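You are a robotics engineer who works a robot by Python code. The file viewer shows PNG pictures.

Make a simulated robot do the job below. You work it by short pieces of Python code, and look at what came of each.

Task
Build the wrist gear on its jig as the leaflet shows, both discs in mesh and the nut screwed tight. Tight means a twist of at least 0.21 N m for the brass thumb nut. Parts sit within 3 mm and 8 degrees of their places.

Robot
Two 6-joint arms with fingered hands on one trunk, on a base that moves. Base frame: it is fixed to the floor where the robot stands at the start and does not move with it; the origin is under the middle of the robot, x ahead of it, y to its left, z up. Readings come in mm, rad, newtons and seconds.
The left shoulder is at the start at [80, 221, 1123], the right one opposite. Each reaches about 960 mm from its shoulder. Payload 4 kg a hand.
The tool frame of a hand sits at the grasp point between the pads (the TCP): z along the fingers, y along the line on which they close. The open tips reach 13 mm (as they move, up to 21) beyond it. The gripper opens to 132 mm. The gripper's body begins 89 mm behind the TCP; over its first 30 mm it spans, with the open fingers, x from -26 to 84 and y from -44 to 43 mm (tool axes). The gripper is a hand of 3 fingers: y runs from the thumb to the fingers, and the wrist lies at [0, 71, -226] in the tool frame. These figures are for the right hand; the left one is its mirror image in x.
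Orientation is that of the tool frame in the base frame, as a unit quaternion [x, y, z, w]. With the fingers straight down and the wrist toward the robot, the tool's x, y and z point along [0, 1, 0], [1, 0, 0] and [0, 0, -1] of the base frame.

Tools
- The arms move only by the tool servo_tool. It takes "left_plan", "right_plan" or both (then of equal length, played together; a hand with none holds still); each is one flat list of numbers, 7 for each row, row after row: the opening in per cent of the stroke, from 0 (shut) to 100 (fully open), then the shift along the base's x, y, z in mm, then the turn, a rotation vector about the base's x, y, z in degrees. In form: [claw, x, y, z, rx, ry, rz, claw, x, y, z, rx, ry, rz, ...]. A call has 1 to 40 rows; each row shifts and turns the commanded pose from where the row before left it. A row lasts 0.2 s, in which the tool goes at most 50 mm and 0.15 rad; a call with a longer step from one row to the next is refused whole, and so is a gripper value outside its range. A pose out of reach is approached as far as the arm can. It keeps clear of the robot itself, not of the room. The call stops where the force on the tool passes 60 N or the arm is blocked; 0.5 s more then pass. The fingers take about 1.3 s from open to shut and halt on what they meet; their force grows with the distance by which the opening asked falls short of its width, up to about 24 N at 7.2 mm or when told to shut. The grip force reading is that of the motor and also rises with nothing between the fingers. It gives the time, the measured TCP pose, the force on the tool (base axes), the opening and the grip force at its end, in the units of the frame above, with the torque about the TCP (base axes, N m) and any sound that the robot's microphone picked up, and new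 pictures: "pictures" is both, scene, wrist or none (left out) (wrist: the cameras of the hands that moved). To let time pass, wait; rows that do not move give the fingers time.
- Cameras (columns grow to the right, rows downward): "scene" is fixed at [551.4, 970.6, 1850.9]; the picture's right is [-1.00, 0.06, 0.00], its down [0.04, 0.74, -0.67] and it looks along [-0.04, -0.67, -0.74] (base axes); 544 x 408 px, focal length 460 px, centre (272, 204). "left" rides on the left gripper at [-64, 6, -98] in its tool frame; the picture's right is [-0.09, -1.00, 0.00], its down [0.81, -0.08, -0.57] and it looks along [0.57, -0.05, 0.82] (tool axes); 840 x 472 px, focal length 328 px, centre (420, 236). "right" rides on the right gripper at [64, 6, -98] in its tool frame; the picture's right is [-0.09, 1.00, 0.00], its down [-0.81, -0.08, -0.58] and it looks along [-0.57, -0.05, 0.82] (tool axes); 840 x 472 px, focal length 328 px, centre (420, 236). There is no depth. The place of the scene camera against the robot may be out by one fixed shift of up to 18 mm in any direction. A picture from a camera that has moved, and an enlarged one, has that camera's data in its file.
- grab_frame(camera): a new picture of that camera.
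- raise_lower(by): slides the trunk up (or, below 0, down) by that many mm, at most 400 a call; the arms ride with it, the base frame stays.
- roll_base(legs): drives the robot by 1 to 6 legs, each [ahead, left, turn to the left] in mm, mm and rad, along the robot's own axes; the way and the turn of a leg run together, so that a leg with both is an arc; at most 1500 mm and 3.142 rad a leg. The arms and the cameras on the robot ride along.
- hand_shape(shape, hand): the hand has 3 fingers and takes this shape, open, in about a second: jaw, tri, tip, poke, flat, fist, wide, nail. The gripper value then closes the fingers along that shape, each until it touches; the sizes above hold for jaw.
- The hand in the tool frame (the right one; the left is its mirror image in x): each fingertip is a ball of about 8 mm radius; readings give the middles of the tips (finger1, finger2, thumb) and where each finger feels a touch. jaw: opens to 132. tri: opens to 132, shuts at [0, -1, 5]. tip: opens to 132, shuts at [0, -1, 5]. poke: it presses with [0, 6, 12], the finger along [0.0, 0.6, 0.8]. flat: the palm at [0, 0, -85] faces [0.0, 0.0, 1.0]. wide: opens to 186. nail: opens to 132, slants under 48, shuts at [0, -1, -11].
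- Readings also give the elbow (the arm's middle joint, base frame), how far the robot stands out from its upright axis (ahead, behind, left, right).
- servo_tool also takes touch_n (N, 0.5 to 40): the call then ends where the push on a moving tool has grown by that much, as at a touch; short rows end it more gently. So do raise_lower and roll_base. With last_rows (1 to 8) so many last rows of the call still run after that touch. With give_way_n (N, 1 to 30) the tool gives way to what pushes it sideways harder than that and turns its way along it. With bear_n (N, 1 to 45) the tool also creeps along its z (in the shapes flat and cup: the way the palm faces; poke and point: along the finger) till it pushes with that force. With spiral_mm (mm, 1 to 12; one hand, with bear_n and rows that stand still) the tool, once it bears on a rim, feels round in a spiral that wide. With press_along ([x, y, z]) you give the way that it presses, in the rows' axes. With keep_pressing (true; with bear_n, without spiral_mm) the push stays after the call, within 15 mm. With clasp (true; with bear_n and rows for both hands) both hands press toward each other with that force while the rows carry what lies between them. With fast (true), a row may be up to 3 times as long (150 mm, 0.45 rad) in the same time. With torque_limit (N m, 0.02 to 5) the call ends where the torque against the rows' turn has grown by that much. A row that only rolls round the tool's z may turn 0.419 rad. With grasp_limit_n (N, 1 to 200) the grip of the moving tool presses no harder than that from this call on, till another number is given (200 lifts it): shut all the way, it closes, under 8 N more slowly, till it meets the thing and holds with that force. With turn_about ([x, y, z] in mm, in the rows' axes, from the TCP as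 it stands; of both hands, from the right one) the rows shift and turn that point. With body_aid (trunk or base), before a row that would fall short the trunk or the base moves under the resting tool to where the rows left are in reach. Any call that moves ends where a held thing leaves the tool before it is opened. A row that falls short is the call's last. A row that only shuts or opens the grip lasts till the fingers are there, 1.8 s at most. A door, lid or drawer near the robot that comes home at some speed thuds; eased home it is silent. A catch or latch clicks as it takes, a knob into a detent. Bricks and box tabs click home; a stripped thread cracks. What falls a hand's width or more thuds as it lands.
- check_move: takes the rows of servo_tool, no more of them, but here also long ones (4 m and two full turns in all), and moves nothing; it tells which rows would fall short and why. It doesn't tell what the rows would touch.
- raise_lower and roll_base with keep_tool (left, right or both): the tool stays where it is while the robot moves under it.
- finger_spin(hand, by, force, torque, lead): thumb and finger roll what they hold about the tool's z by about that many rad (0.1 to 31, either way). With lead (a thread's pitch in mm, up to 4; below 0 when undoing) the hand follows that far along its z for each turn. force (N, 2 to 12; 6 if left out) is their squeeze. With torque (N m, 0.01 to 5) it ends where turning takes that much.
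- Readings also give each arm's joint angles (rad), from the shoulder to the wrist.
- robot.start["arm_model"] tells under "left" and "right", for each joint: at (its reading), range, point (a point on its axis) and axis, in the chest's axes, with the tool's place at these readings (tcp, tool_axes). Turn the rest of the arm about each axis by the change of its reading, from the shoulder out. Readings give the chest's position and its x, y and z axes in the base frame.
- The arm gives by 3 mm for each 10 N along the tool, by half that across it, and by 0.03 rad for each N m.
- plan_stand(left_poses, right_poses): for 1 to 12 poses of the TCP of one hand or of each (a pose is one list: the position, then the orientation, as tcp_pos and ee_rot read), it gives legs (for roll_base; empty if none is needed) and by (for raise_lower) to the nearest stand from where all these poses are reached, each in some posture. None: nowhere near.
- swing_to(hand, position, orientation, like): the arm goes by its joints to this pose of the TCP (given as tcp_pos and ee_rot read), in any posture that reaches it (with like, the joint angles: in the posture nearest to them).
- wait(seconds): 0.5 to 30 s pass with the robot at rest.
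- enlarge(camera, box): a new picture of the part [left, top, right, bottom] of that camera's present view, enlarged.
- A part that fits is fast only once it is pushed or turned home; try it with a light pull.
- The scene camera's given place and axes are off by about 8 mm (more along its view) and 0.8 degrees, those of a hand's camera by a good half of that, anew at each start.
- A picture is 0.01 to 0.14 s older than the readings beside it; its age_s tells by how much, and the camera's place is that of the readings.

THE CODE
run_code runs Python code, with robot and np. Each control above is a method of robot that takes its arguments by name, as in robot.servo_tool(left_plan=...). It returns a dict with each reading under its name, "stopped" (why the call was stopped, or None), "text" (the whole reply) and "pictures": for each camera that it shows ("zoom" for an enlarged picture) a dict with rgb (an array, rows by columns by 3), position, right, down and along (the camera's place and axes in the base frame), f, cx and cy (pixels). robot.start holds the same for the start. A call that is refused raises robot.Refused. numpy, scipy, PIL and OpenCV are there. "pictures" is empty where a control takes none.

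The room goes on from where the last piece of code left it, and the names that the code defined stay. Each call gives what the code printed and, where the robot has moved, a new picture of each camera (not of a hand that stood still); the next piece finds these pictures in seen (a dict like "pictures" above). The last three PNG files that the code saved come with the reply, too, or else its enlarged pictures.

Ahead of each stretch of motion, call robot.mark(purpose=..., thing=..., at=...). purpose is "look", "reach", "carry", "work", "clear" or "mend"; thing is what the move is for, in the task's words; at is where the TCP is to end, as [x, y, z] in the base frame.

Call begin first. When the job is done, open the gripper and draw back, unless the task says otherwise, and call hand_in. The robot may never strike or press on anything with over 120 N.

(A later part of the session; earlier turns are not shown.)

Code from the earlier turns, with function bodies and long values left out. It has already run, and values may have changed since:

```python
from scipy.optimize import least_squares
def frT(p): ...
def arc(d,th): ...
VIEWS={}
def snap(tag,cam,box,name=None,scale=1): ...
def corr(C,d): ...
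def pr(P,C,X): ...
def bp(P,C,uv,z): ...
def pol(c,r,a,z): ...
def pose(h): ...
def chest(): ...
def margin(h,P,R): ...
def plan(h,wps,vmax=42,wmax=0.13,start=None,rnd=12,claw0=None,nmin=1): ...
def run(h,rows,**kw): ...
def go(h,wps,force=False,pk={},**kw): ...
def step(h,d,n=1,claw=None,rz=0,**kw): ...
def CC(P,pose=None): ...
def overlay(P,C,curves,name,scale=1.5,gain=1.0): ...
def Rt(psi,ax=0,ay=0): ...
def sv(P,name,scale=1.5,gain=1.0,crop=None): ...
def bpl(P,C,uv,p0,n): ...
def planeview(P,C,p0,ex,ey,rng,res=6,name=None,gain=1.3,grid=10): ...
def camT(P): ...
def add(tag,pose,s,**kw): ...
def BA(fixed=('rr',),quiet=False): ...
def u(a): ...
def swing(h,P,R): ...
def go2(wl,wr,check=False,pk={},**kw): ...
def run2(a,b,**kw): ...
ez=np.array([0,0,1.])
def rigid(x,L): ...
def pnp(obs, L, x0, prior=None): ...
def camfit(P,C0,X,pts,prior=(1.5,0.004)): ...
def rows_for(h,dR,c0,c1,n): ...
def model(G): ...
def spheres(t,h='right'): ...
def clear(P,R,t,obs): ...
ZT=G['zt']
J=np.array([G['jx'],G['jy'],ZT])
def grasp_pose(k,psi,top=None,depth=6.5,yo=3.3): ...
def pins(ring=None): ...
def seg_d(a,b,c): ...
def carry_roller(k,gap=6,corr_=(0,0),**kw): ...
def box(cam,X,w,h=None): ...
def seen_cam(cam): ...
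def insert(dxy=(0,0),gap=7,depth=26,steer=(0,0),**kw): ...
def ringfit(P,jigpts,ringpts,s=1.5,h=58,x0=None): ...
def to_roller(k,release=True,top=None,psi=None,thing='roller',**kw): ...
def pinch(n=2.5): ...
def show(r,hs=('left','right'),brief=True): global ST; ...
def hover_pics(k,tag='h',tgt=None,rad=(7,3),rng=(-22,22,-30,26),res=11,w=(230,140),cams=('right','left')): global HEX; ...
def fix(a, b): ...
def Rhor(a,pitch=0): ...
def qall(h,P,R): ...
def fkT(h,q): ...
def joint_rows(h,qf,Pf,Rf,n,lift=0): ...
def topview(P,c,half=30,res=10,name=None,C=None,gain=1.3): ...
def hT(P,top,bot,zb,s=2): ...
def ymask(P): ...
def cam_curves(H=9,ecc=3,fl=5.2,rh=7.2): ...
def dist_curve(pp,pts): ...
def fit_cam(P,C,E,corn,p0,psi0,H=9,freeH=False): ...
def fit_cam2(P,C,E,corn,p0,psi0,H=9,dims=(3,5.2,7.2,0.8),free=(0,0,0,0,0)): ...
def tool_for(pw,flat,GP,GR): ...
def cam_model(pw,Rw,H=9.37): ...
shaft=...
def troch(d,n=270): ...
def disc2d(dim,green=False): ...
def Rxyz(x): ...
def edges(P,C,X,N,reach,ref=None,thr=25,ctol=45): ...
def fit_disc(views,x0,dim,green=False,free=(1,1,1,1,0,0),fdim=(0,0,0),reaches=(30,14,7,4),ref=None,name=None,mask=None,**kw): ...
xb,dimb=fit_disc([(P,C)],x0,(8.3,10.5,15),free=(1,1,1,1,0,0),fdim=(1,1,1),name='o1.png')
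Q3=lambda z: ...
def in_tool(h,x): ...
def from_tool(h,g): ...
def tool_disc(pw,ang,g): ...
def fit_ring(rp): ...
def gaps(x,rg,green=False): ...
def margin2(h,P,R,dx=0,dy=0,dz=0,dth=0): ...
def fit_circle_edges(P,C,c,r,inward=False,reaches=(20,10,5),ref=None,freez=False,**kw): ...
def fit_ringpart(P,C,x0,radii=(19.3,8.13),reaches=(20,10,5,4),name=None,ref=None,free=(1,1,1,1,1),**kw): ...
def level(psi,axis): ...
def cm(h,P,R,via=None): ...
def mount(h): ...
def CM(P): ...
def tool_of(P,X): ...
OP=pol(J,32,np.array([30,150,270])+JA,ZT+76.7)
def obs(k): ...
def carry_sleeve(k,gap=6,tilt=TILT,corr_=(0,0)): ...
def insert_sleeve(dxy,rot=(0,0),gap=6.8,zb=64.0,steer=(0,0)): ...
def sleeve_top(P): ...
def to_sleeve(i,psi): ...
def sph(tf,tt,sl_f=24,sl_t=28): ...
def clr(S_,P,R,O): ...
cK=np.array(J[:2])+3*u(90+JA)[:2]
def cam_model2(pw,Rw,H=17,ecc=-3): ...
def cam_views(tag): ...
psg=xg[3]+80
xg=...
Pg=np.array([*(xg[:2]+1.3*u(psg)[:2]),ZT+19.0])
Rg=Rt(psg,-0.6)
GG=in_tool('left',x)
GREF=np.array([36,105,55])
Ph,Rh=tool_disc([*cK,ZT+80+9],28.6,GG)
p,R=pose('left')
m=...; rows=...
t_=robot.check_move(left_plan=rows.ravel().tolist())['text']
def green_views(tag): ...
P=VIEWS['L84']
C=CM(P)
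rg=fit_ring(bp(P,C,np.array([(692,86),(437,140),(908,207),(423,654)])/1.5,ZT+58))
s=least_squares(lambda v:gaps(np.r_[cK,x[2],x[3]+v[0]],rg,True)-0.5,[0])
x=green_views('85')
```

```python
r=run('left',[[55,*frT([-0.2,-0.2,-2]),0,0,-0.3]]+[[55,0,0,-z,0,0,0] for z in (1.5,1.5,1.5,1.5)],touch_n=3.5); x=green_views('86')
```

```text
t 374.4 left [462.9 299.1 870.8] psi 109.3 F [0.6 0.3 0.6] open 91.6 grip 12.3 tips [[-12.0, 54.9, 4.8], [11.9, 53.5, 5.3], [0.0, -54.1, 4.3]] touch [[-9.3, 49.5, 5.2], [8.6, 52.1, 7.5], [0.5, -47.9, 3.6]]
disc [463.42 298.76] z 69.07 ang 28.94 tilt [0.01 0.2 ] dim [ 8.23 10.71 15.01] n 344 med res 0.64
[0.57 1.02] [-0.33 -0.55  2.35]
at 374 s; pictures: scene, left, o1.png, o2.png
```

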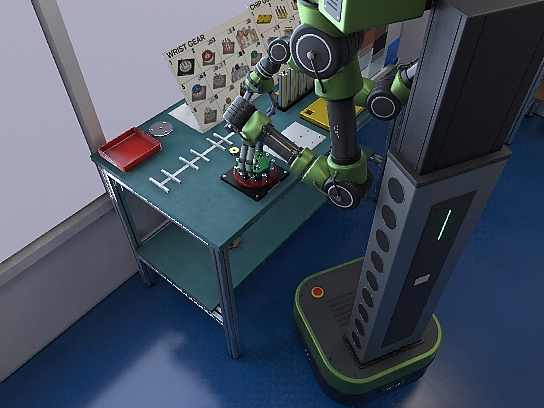

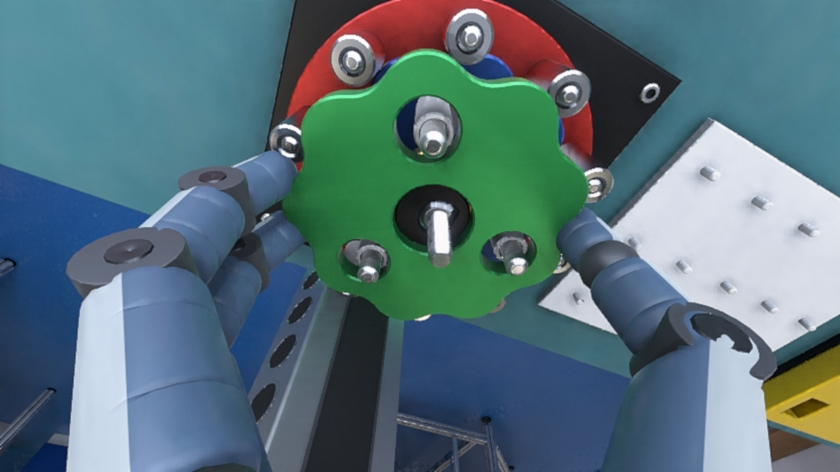

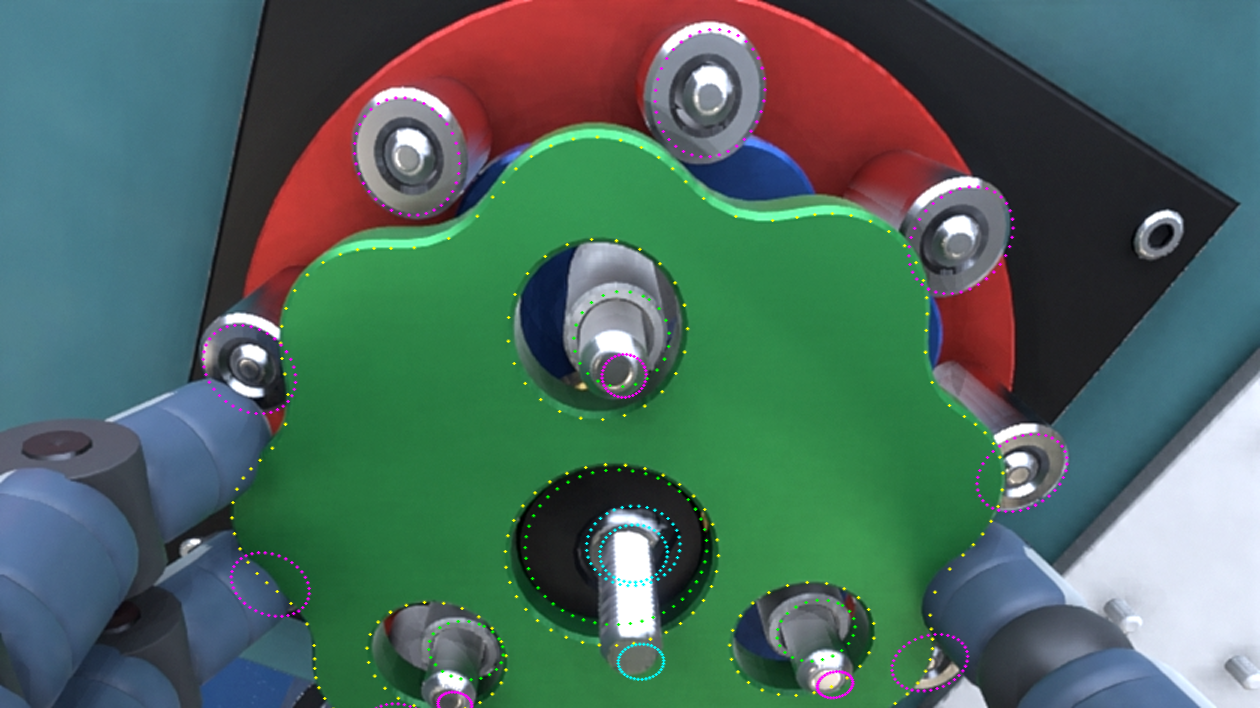

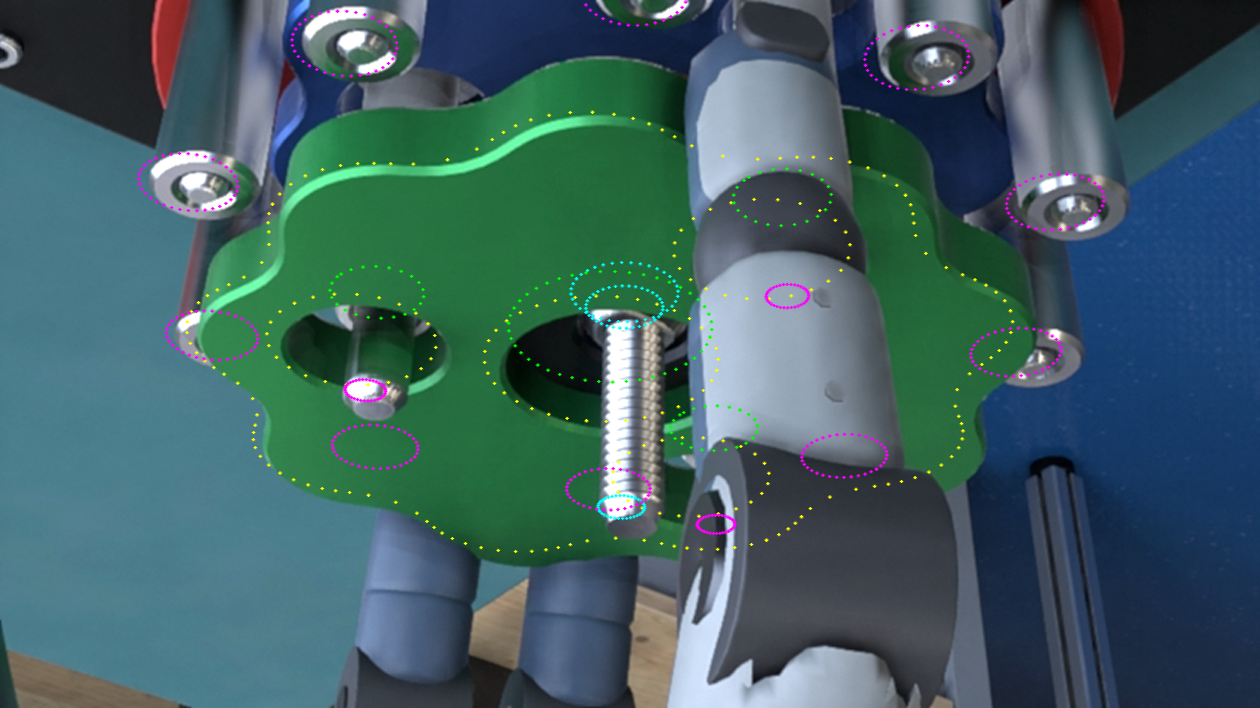

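```python
p,R=pose('left'); robot.mark(purpose='clear',thing='green disc',at=frT(p+40*ez).tolist())
r=run('left',[[55,0,0,1.2,0,0,0],[82,0,0,0,0,0,0],[82,0,0,4,0,0,0],[82,0,0,8,0,0,0]])
P=snap('L87','left',[190,0,690,281]); x,_=fit_disc([(P,CM(P))],[*cK,ZT+56,28.5,0,0],dimb,green=True,free=(1,1,1,1,1,1),reaches=(14,8,4),ref=GREF,name='o1.png'); print(x[:2]-cK)
P=snap('R87','right',box('right',np.array([J[0],J[1],ZT+55]),200),'o2.png',1.5)
```

```text
t 376.5 left [462.1 297.8 883.6] psi 109.3 F [1.  0.1 0.1] open 107.3 grip 0.0
disc [462.34 297.43] z 55.74 ang 28.19 tilt [ 0.25 -0.54] dim [ 8.23 10.71 15.01] n 391 med res 0.69
[-0.51 -0.31]
at 377 s; pictures: scene, left, o1.png, o2.png
```

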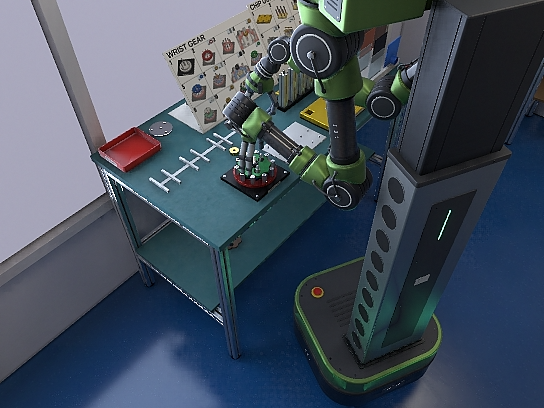

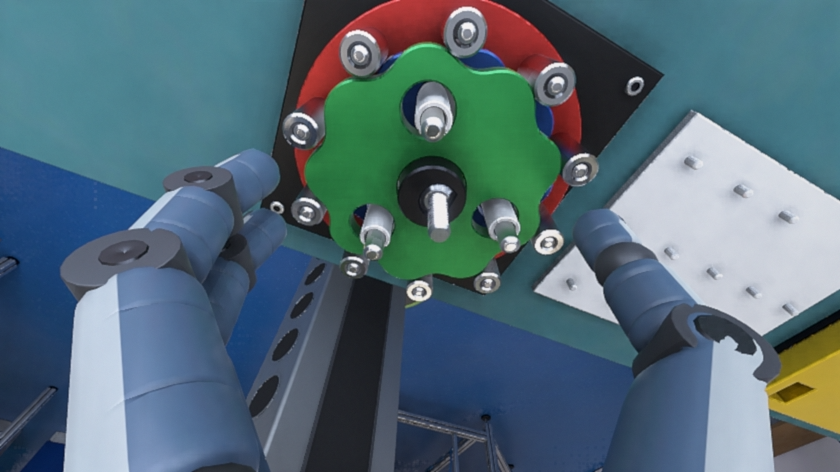

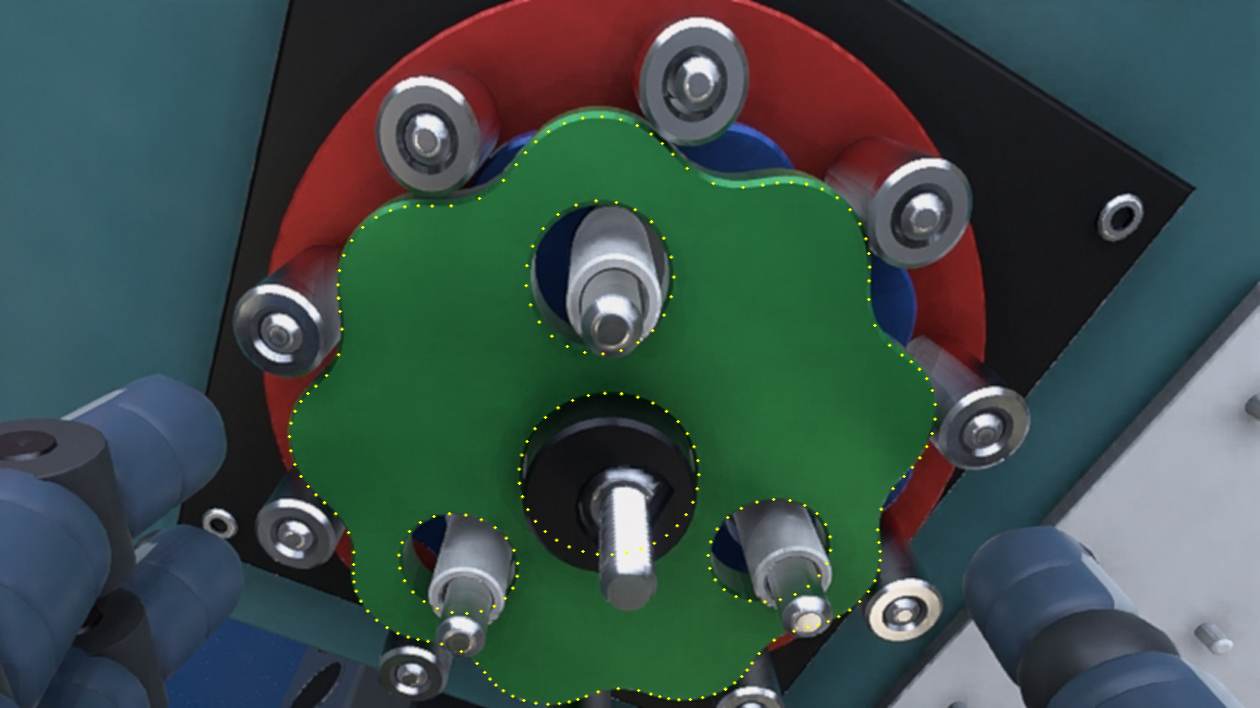

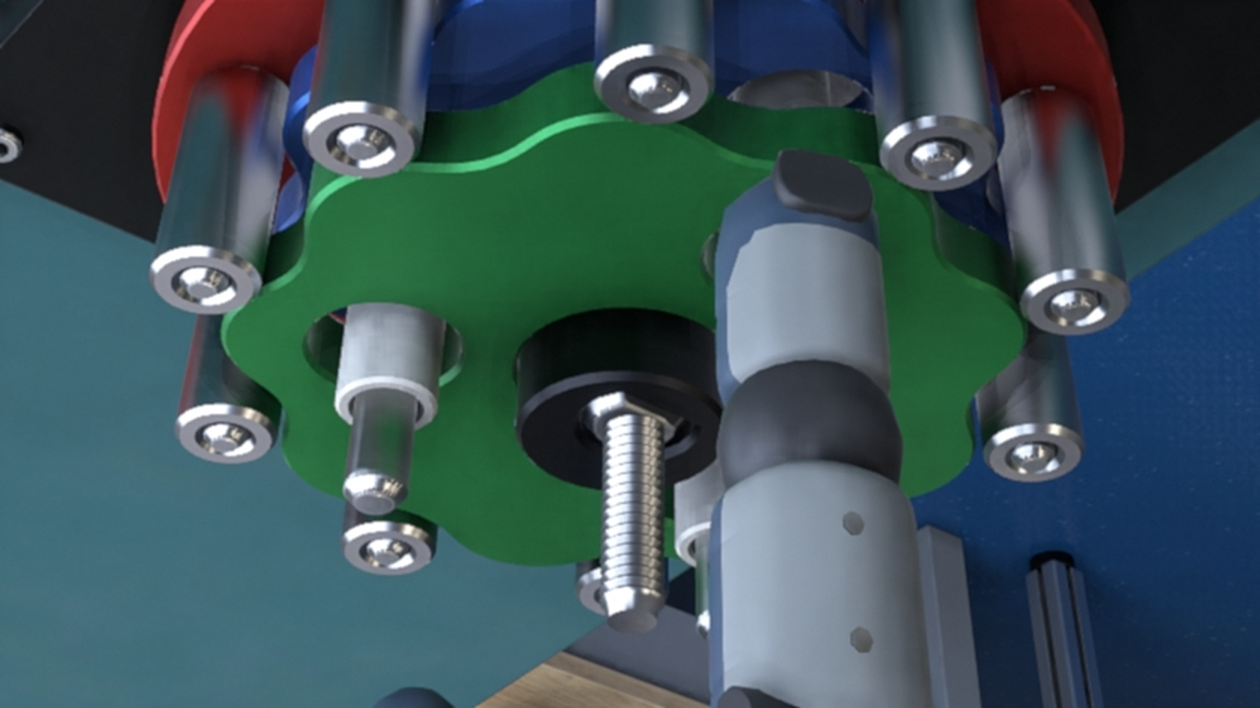

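```python
sv(VIEWS['L50cap'],'o1.png',1.5,1.0); Z=snap('S87','scene',[135,112,195,152],'o2.png',2)
```

```text
at 377 s; pictures: o1.png, o2.png
```

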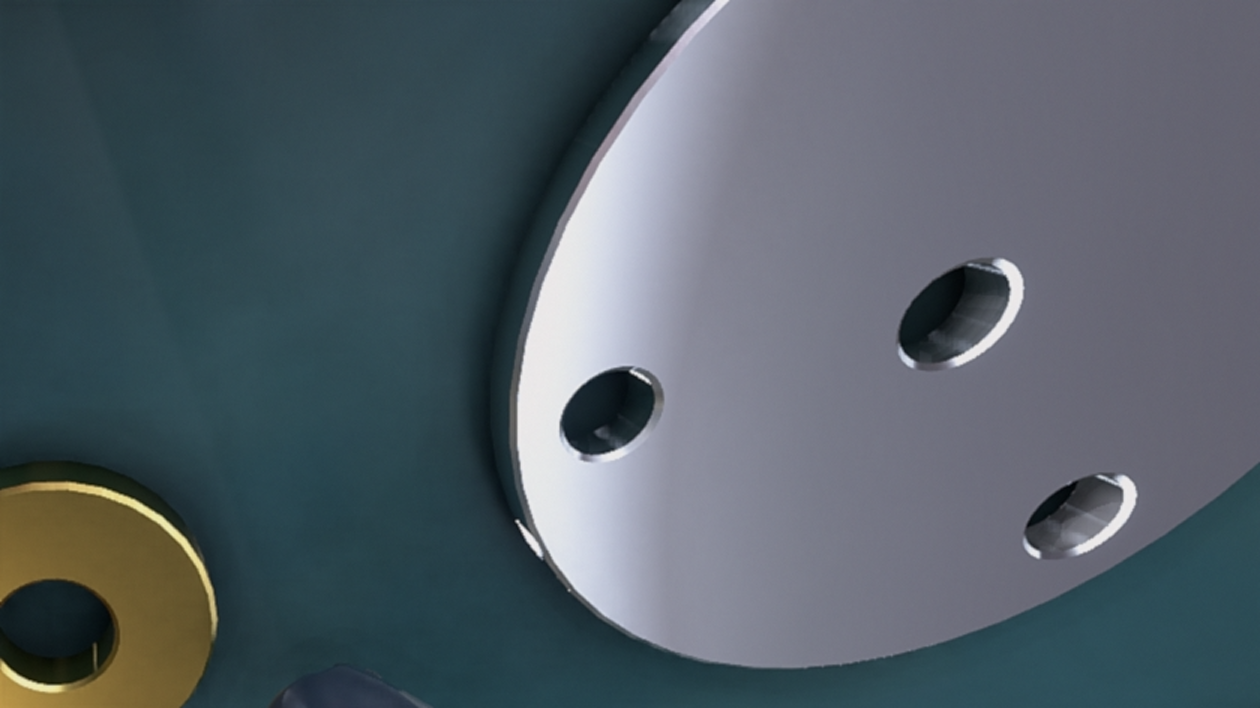

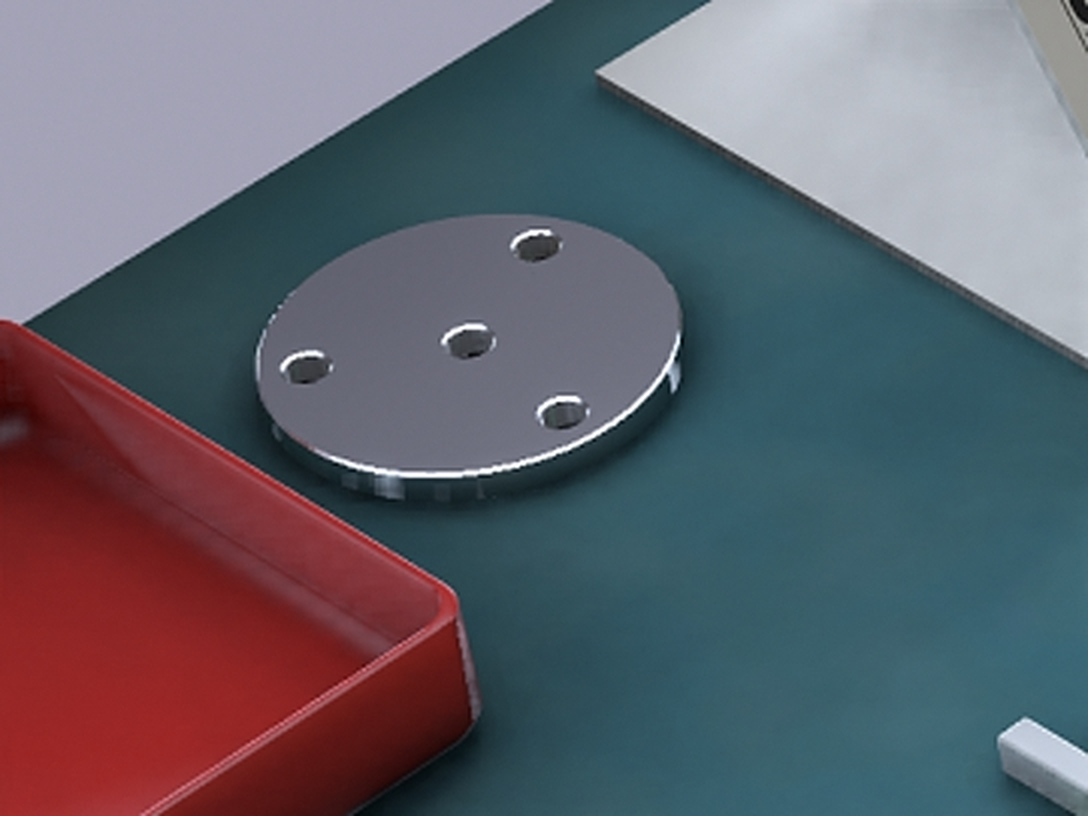

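```python
P=VIEWS['L50cap']; C=CM(P)
Ecap={'top':[(729,0),(650,97),(583,190),(545,280),(524,360),(517,440),(527,505),(560,573),(610,621),(690,660),(780,667),(900,653),(1000,620),(1100,572),(1200,507),(1255,467)],
'wall':[(712,2),(640,92),(575,188),(537,280),(515,360),(510,440)],
'bot':[(683,0),(610,93),(550,190),(513,280),(495,360),(491,420)],
'h0':[(897,340),(905,362),(935,370),(985,350),(1018,315),(1024,288),(1012,262),(990,257),(945,275),(910,308)],
'h1':[(559,428),(570,455),(595,461),(635,445),(660,418),(663,395),(650,372),(630,365),(595,376),(568,402)],
'h2':[(1022,540),(1040,558),(1080,553),(1120,525),(1137,495),(1130,477),(1110,473),(1065,484),(1032,512)],
'h0b':[(964,272),(958,300),(935,330),(915,342)]}
def cap_curves(v,Rm=np.eye(3)):
    cx,cy,cz,ang,R_,ch,H,rh,rc=v; a=np.arange(0,360,2.)
    d={'top':pol((0,0),R_-ch,a,0),'wall':pol((0,0),R_,a,-ch),'bot':pol((0,0),R_,a,-(H-ch)),'h0':pol((0,0),rc,a,0),'h0b':pol((0,0),rc-ch,a,-(H-ch))}
    for i in range(3): d['h%d'%(i+1)]=pol(32*u(ang+120*i),rh,a,0)
    return {k:X@Rm.T+[cx,cy,cz] for k,X in d.items()}
def f(v):
    cv=cap_curves(v); return np.concatenate([dist_curve(pr(P,C,cv[k]),np.array(p_)/1.5) for k,p_ in Ecap.items()])
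s=least_squares(f,[888,324,ZT+7,173,42,0.7,7,5.2,5.2],loss='soft_l1',x_scale=[1,1,1,1,1,.2,1,.2,.2]); CAP=s.x; print(CAP-[0,0,ZT,0,0,0,0,0,0],np.sqrt(np.mean(s.fun**2)))
overlay(P,C,[v[::3] for v in cap_curves(CAP).values()],'o1.png',gain=1.3)
Z=VIEWS['S87']; CS=CC(Z)
for h_ in (25,30,35): print(h_,bp(Z,CS,np.array([(455,600),(10,322)])/2,ZT+h_).round(0))
print('foot',bp(Z,CS,np.array([(478,718)])/2,ZT).round(0),'bench back',bp(Z,CS,np.array([(550,0),(35,317)])/2,ZT).round(0),'leaflet plate',bp(Z,CS,np.array([(597,75),(1088,360)])/2,ZT+2).round(0))
for ps in range(125,166,5): print(ps,[round(float(margin('left',[*CAP[:2],ZT+z],Rt(ps))[1]),2) for z in (13,45,90)],end=' ')
```

```text
[888.67 323.48   6.43 173.79  41.93   0.58   6.88   5.19   5.33] 1.0586693647677556
25 [[810. 392. 824.]
 [943. 390. 824.]]
30 [[805. 395. 829.]
 [937. 394. 829.]]
35 [[799. 399. 834.]
 [931. 397. 834.]]
foot [[807. 395. 799.]] bench back [[970. 232. 799.]
 [970. 369. 799.]] leaflet plate [[940. 245. 801.]
 [793. 247. 801.]]
125 [-1.0, 0.41, 0.68] 130 [-1.0, 0.51, 0.73] 135 [-1.0, 0.57, 0.78] 140 [0.38, 0.63, 0.71] 145 [0.46, 0.67, 0.61] 150 [0.52, 0.58, 0.51] 155 [0.53, 0.46, 0.4] 160 [0.4, 0.34, 0.29] 165 [0.26, 0.22, 0.18]
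at 377 s; pictures: o1.png
```

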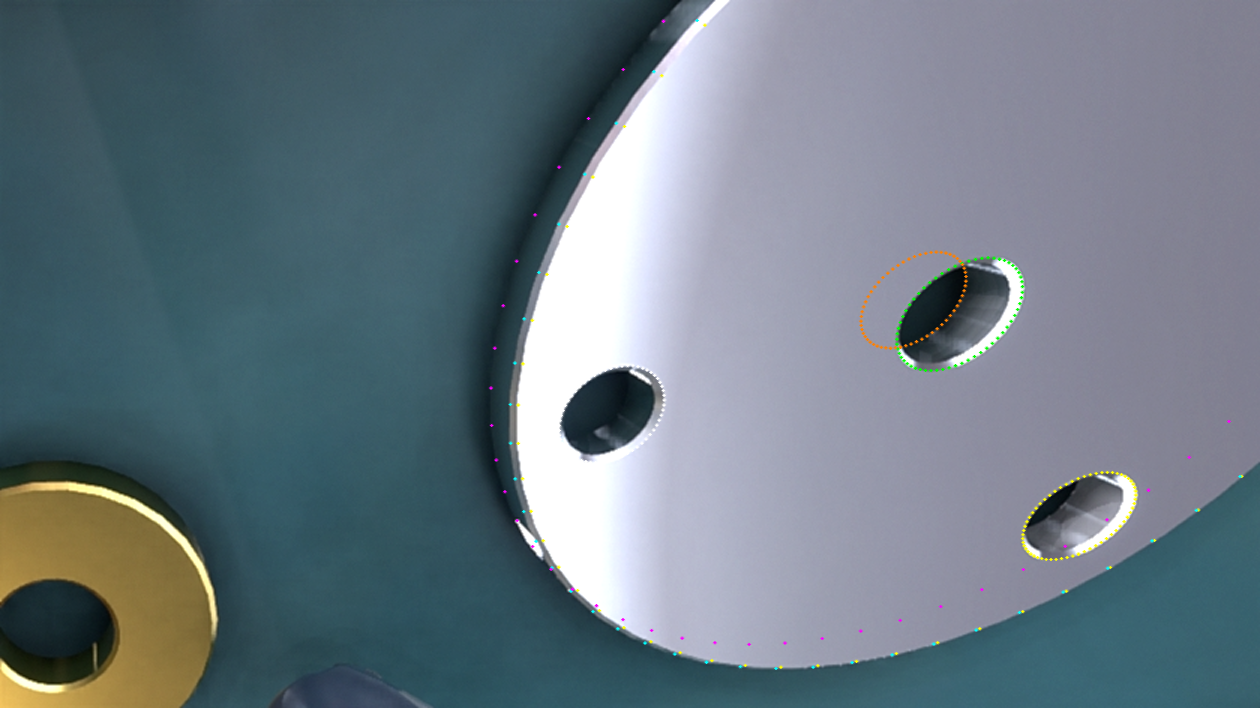

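```python
fr=robot.grab_frame(camera='scene')['pictures']['scene']; Z=snap('Swall','scene',[0,180,200,380]); sv(Z,'o2.png',1.5,1.4); print(Z['rgb'].shape)
psc=145; Rc_=Rt(psc,-0.6); Pc_=np.array([*(CAP[:2]-0.3*u(psc)[:2]),ZT+40]); p,R=pose('left')
rows,m=plan('left',[(p+[3,0,26],None,80,16),(np.array([540,305,ZT+116]),Rt(114),76,36),(np.array([800,322,ZT+92]),Rt(141),68,42),(Pc_+[-8,0,22],Rc_,68,26),(Pc_,Rc_,68,12)]); t_=robot.check_move(left_plan=rows.ravel().tolist())['text']; print(m,t_[:200])
```

```text
(408, 544, 3)
0.18832097878482434 every row is in reach
left fingertips at the last pose, as now bent (base frame): [[867.0, -313.0, 835.0], [844.0, -318.0, 835.0], [880.0, -438.0, 834.0]]
at 377 s; pictures: scene, o2.png
```

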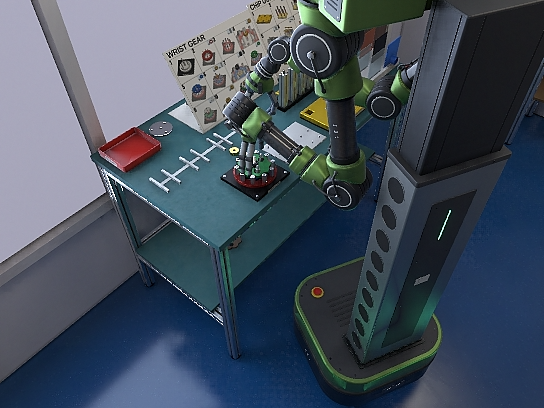

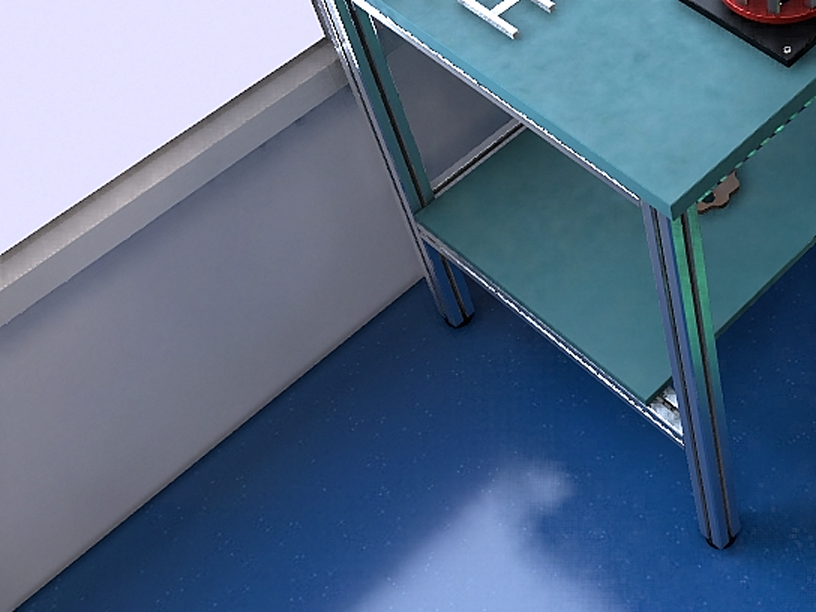

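```python
W=bp(Z,CC(Z),np.array([(15,610),(420,282),(457,318)])/1.5,0); print(W.round())
assert W[:2,0].min()>1030
robot.mark(purpose='reach',thing='silver cap',at=frT(Pc_-[0,0,27]).tolist())
r=run('left',rows); print(r['left_fingertips'])
P=snap('L88','left',[200,40,680,310],'o1.png',1.5)
P=snap('R88','right',box('right',np.array([J[0],J[1],ZT+55]),200),'o2.png',1.5)
```

```text
[[1045. 1217.    0.]
 [1038.  542.    0.]
 [ 942.  549.    0.]]
t 380.4 left [888.8 322.3 839.6] psi 144.6 F [-0.1 -0.2  0.2] open 90.8 grip 0.0
[[-12.4, 53.9, 5.0], [11.4, 52.1, 4.7], [0.0, -54.2, 3.5]]
at 380 s; pictures: scene, left, o1.png, o2.png
```

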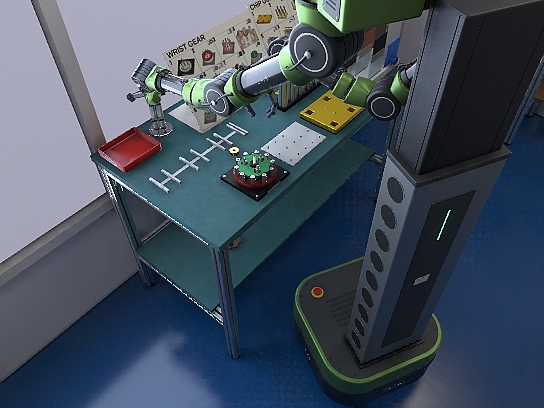

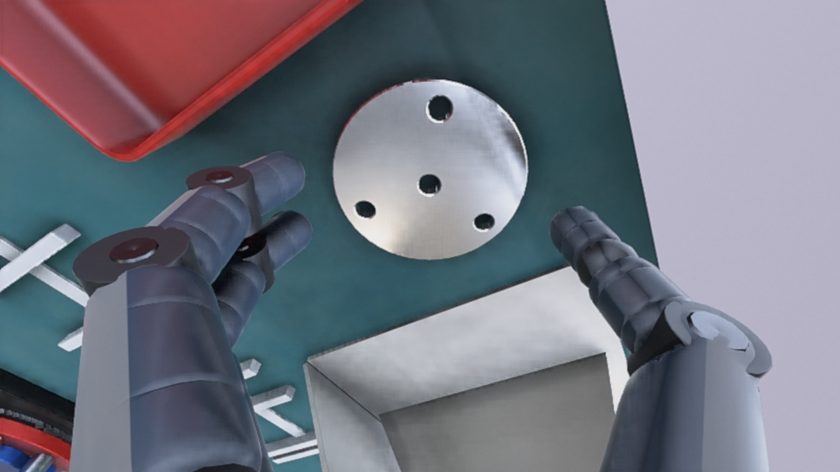

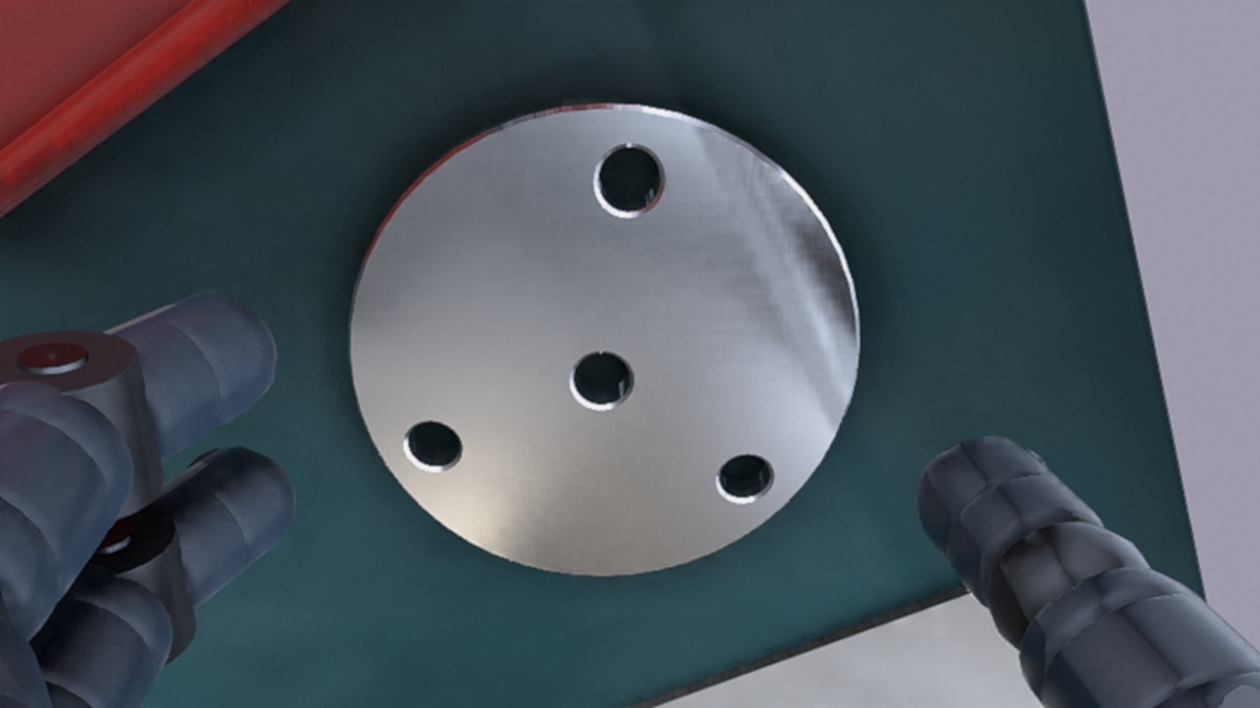

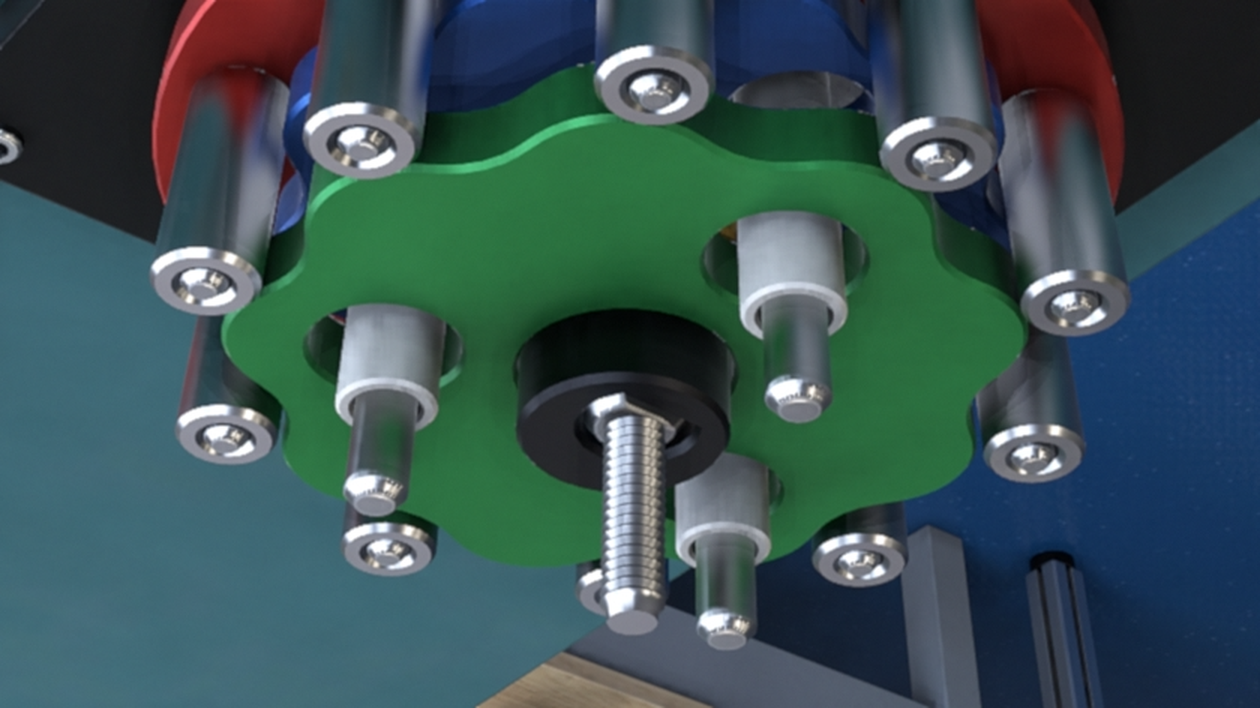

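```python
def cap2d():
    Qs=[];Ns=[]
    for c,r_,n,sg in [((0,0),41.35,120,1),((0,0),5.33,30,-1)]+[(32*u(t)[:2],5.19,30,-1) for t in (0,120,240)]:
        t=np.linspace(0,2*np.pi,n,endpoint=False); n_=np.c_[np.cos(t),np.sin(t)]; Qs.append(np.array(c)+r_*n_); Ns.append(sg*n_)
    Q=np.concatenate(Qs);N=np.concatenate(Ns); return np.c_[Q,np.zeros(len(Q))],np.c_[N,np.zeros(len(N))]
def fit_cap(P,x0,free=(1,1,1,1,1,1),reaches=(10,6,4),name=None,extra=[],thr=24,C=None):
    C=CM(P) if C is None else C; x=np.array(x0,float); fr=np.array(free,bool); Q,N=cap2d()
    for reach in reaches:
        R=Rxyz(x); I,E_,n=edges(P,C,Q@R.T+x[:3],N@R.T,reach,None,thr=thr,ctol=999)
        def f(v):
            y=x.copy(); y[fr]=v; return ((pr(P,C,Q[I]@Rxyz(y).T+y[:3])-E_)*n).sum(1)
        s=least_squares(f,x[fr],loss='cauchy',f_scale=max(.6,reach/7),x_scale=np.array([1,1,1,1,.02,.02])[fr]); x[fr]=s.x
    print('cap',x[:2].round(2),'z',round(x[2]-ZT,2),'ang',round(x[3],2),'tilt',np.degrees(x[4:]).round(2),'n',len(I),'res',np.median(abs(s.fun)).round(2),'in tool',tool_of(P,x[:3]).round(2))
    if name: overlay(P,C,[Q@Rxyz(x).T+x[:3]]+extra,name)
    return x
xc=fit_cap(VIEWS['L88'],[*CAP[:3],CAP[3],0,0],free=(1,1,1,1,0,0))
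Rc_=Rt(144.8,-0.7); Pc_=np.array([*(xc[:2]-0.3*u(psc)[:2]),xc[2]+4+4.3])
r=go('left',[(Pc_+[0,0,10],Rc_,68,11),(Pc_,Rc_,68,5)],touch_n=4,pictures='none')
r=run('left',[[68,0,0,0,0,0,0]]*5,bear_n=6)
Pt,Rtl=pose('left'); P=snap('L89','left',[200,60,680,330]); xc=fit_cap(P,xc,free=(1,1,1,1,0,0),name='o1.png'); print((np.array(r['left_fingertips'])@Rtl.T+Pt-xc[:3]).round(1))
```

```text
cap [888.16 322.38] z 6.76 ang 173.7 tilt [0. 0.] n 240 res 0.25 in tool [ 0.29  0.09 33.47]
t 382.1 left [890.4 324.5 813.3] psi 144.6 F [-0.9 -0.5  1.2] open 90.8 grip 0.1 tips [[-12.4, 53.9, 5.0], [11.4, 52.1, 4.7], [0.0, -54.2, 3.5]] touch [None, None, [-1.6, -59.9, 13.0]]
t 383.6 left [889.6 322.9 813.2] psi 144.6 F [-1.3 -0.5  5.2] open 89.2 grip 0.0 tips [[-12.4, 53.9, 5.0], [11.4, 52.1, 4.7], [0.0, -54.2, 3.5]] touch [[-12.1, 56.4, 13.5], [10.4, 56.5, 14.3], [-1.1, -58.7, 12.9]]
cap [888.24 323.32] z 5.79 ang 173.73 tilt [0. 0.] n 239 res 0.24 in tool [0.44 1.31 8.05]
[[-35.4  40.9   3.5]
 [-47.7  20.5   3.8]
 [ 45.5 -31.8   4.1]]
at 384 s; pictures: scene, left, o1.png
```

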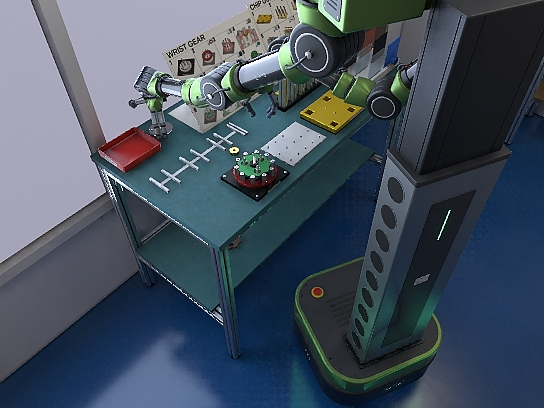

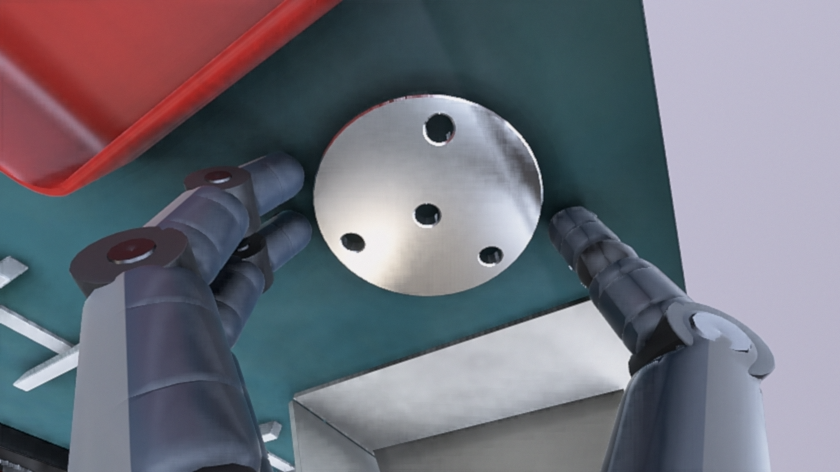

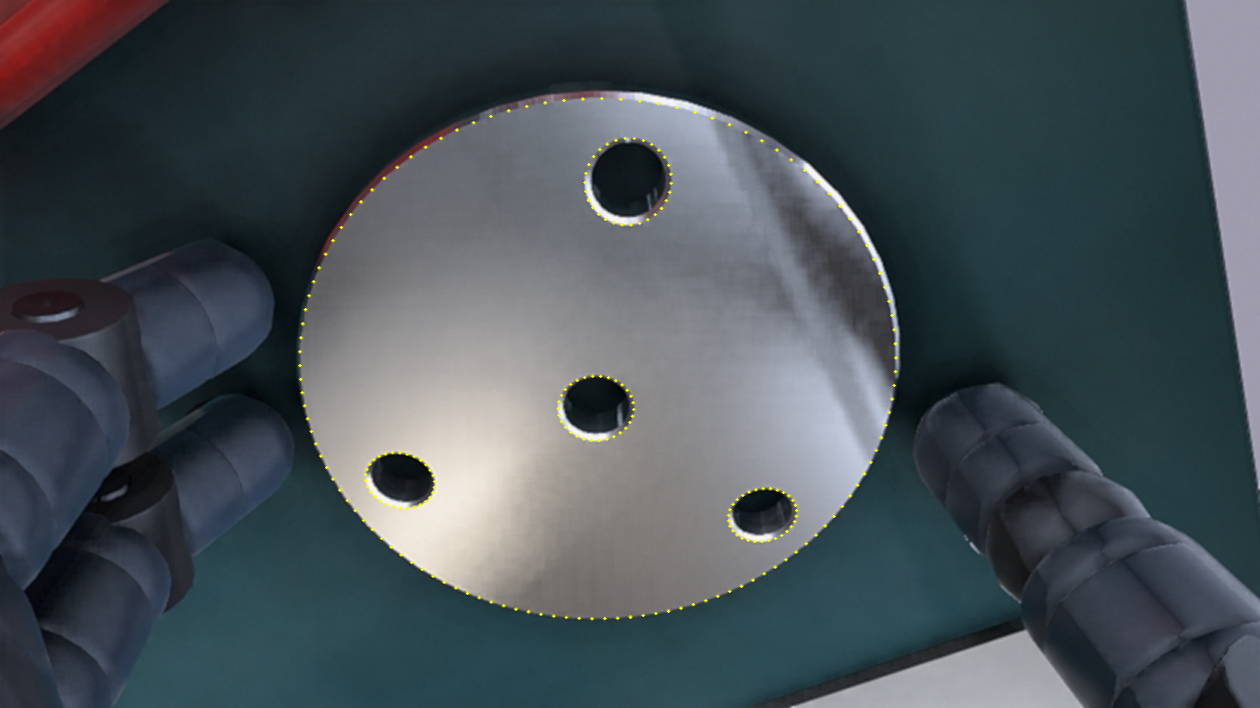

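```python
r=run('left',[[45,0,0,0,0,0,0]],bear_n=9,grasp_limit_n=10,pictures='none')
P=snap('L90','left',[200,60,680,330]); xc=fit_cap(P,xc)
robot.mark(purpose='carry',thing='silver cap',at=frT([700,363,ZT+22]).tolist())
r=run('left',[[45,0,0,z,0,0,0] for z in (1.5,1.5,1.5,2,2)],pictures='none')
P=snap('L91','left',[200,60,680,330]); xc=fit_cap(P,xc+[0,0,2,0,0,0],reaches=(16,10,6,4),name='o1.png')
```

```text
t 384.6 left [891.7 322.6 813.9] psi 144.6 F [-0.6 -0.6 11. ] open 73.4 grip 4.7 tips [[-12.0, 46.5, 4.5], [12.3, 46.6, 5.4], [0.0, -47.0, 3.8]] touch [[-9.7, 44.5, 9.6], [9.9, 43.0, 9.8], [-0.4, -43.6, 9.4]]
cap [890.8  322.49] z 6.69 ang 173.81 tilt [-0.03 -0.01] n 234 res 0.25 in tool [0.59 0.67 7.84]
t 386.1 left [891.1 324.1 817.3] psi 144.6 F [ 0.1 -1.1  5. ] open 70.8 grip 6.0 tips [[-12.0, 43.3, 5.2], [12.2, 41.8, 4.9], [-0.2, -43.1, 3.7]] touch [[-10.2, 40.4, 11.5], [10.3, 39.9, 11.0], [0.1, -41.3, 9.9]]
cap [890.59 323.47] z 5.99 ang 173.81 tilt [-0.11 -0.04] n 223 res 0.26 in tool [ 0.79 -0.09 11.95]
at 386 s; pictures: scene, left, o1.png
```

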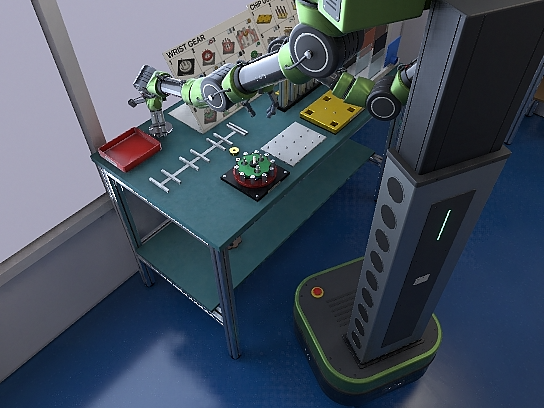

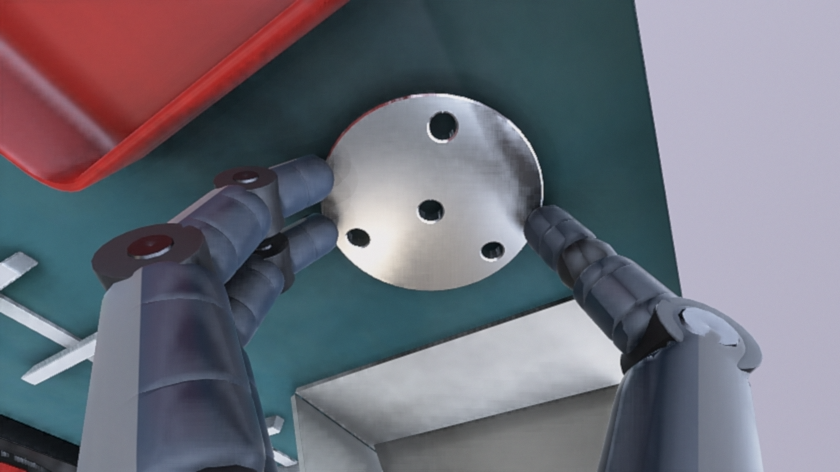

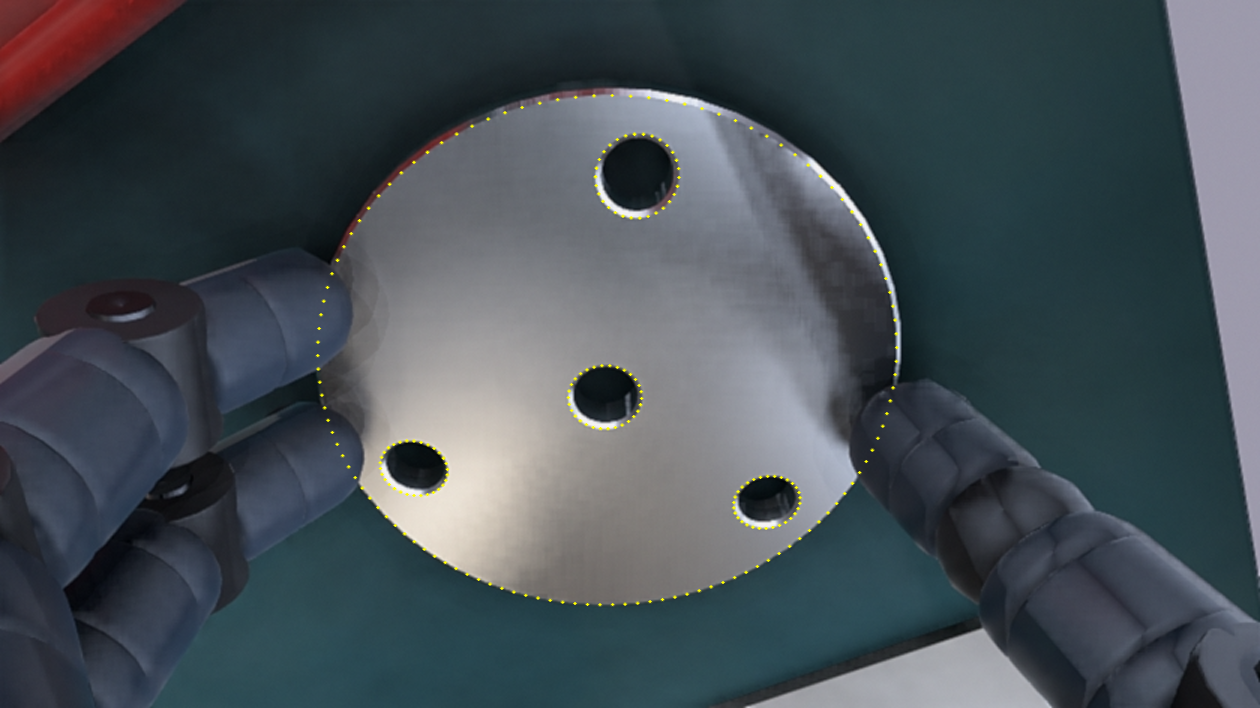

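```python
robot.mark(purpose='mend',thing='silver cap',at=frT(pose('left')[0]).tolist())
r=run('left',[[30,0,0,0,0,0,0]]*5,bear_n=3,grasp_limit_n=10,pictures='none')
P=snap('L92','left',[200,60,680,330]); xc=fit_cap(P,xc,name='o1.png')
```

```text
t 387.5 left [890.5 324.  817.6] psi 144.6 F [-0.2  1.4  4.3] open 69.6 grip 9.8 tips [[-11.5, 39.1, 4.3], [12.5, 39.4, 3.8], [-0.2, -38.7, 2.6]] touch [[-8.1, 40.7, 12.5], [8.3, 40.6, 13.0], [-1.9, -40.2, 12.4]]
cap [890.36 322.88] z 5.94 ang 173.83 tilt [-0.01 -0.08] n 214 res 0.25 in tool [ 0.98 -0.63 12.28]
at 387 s; pictures: scene, o1.png
```

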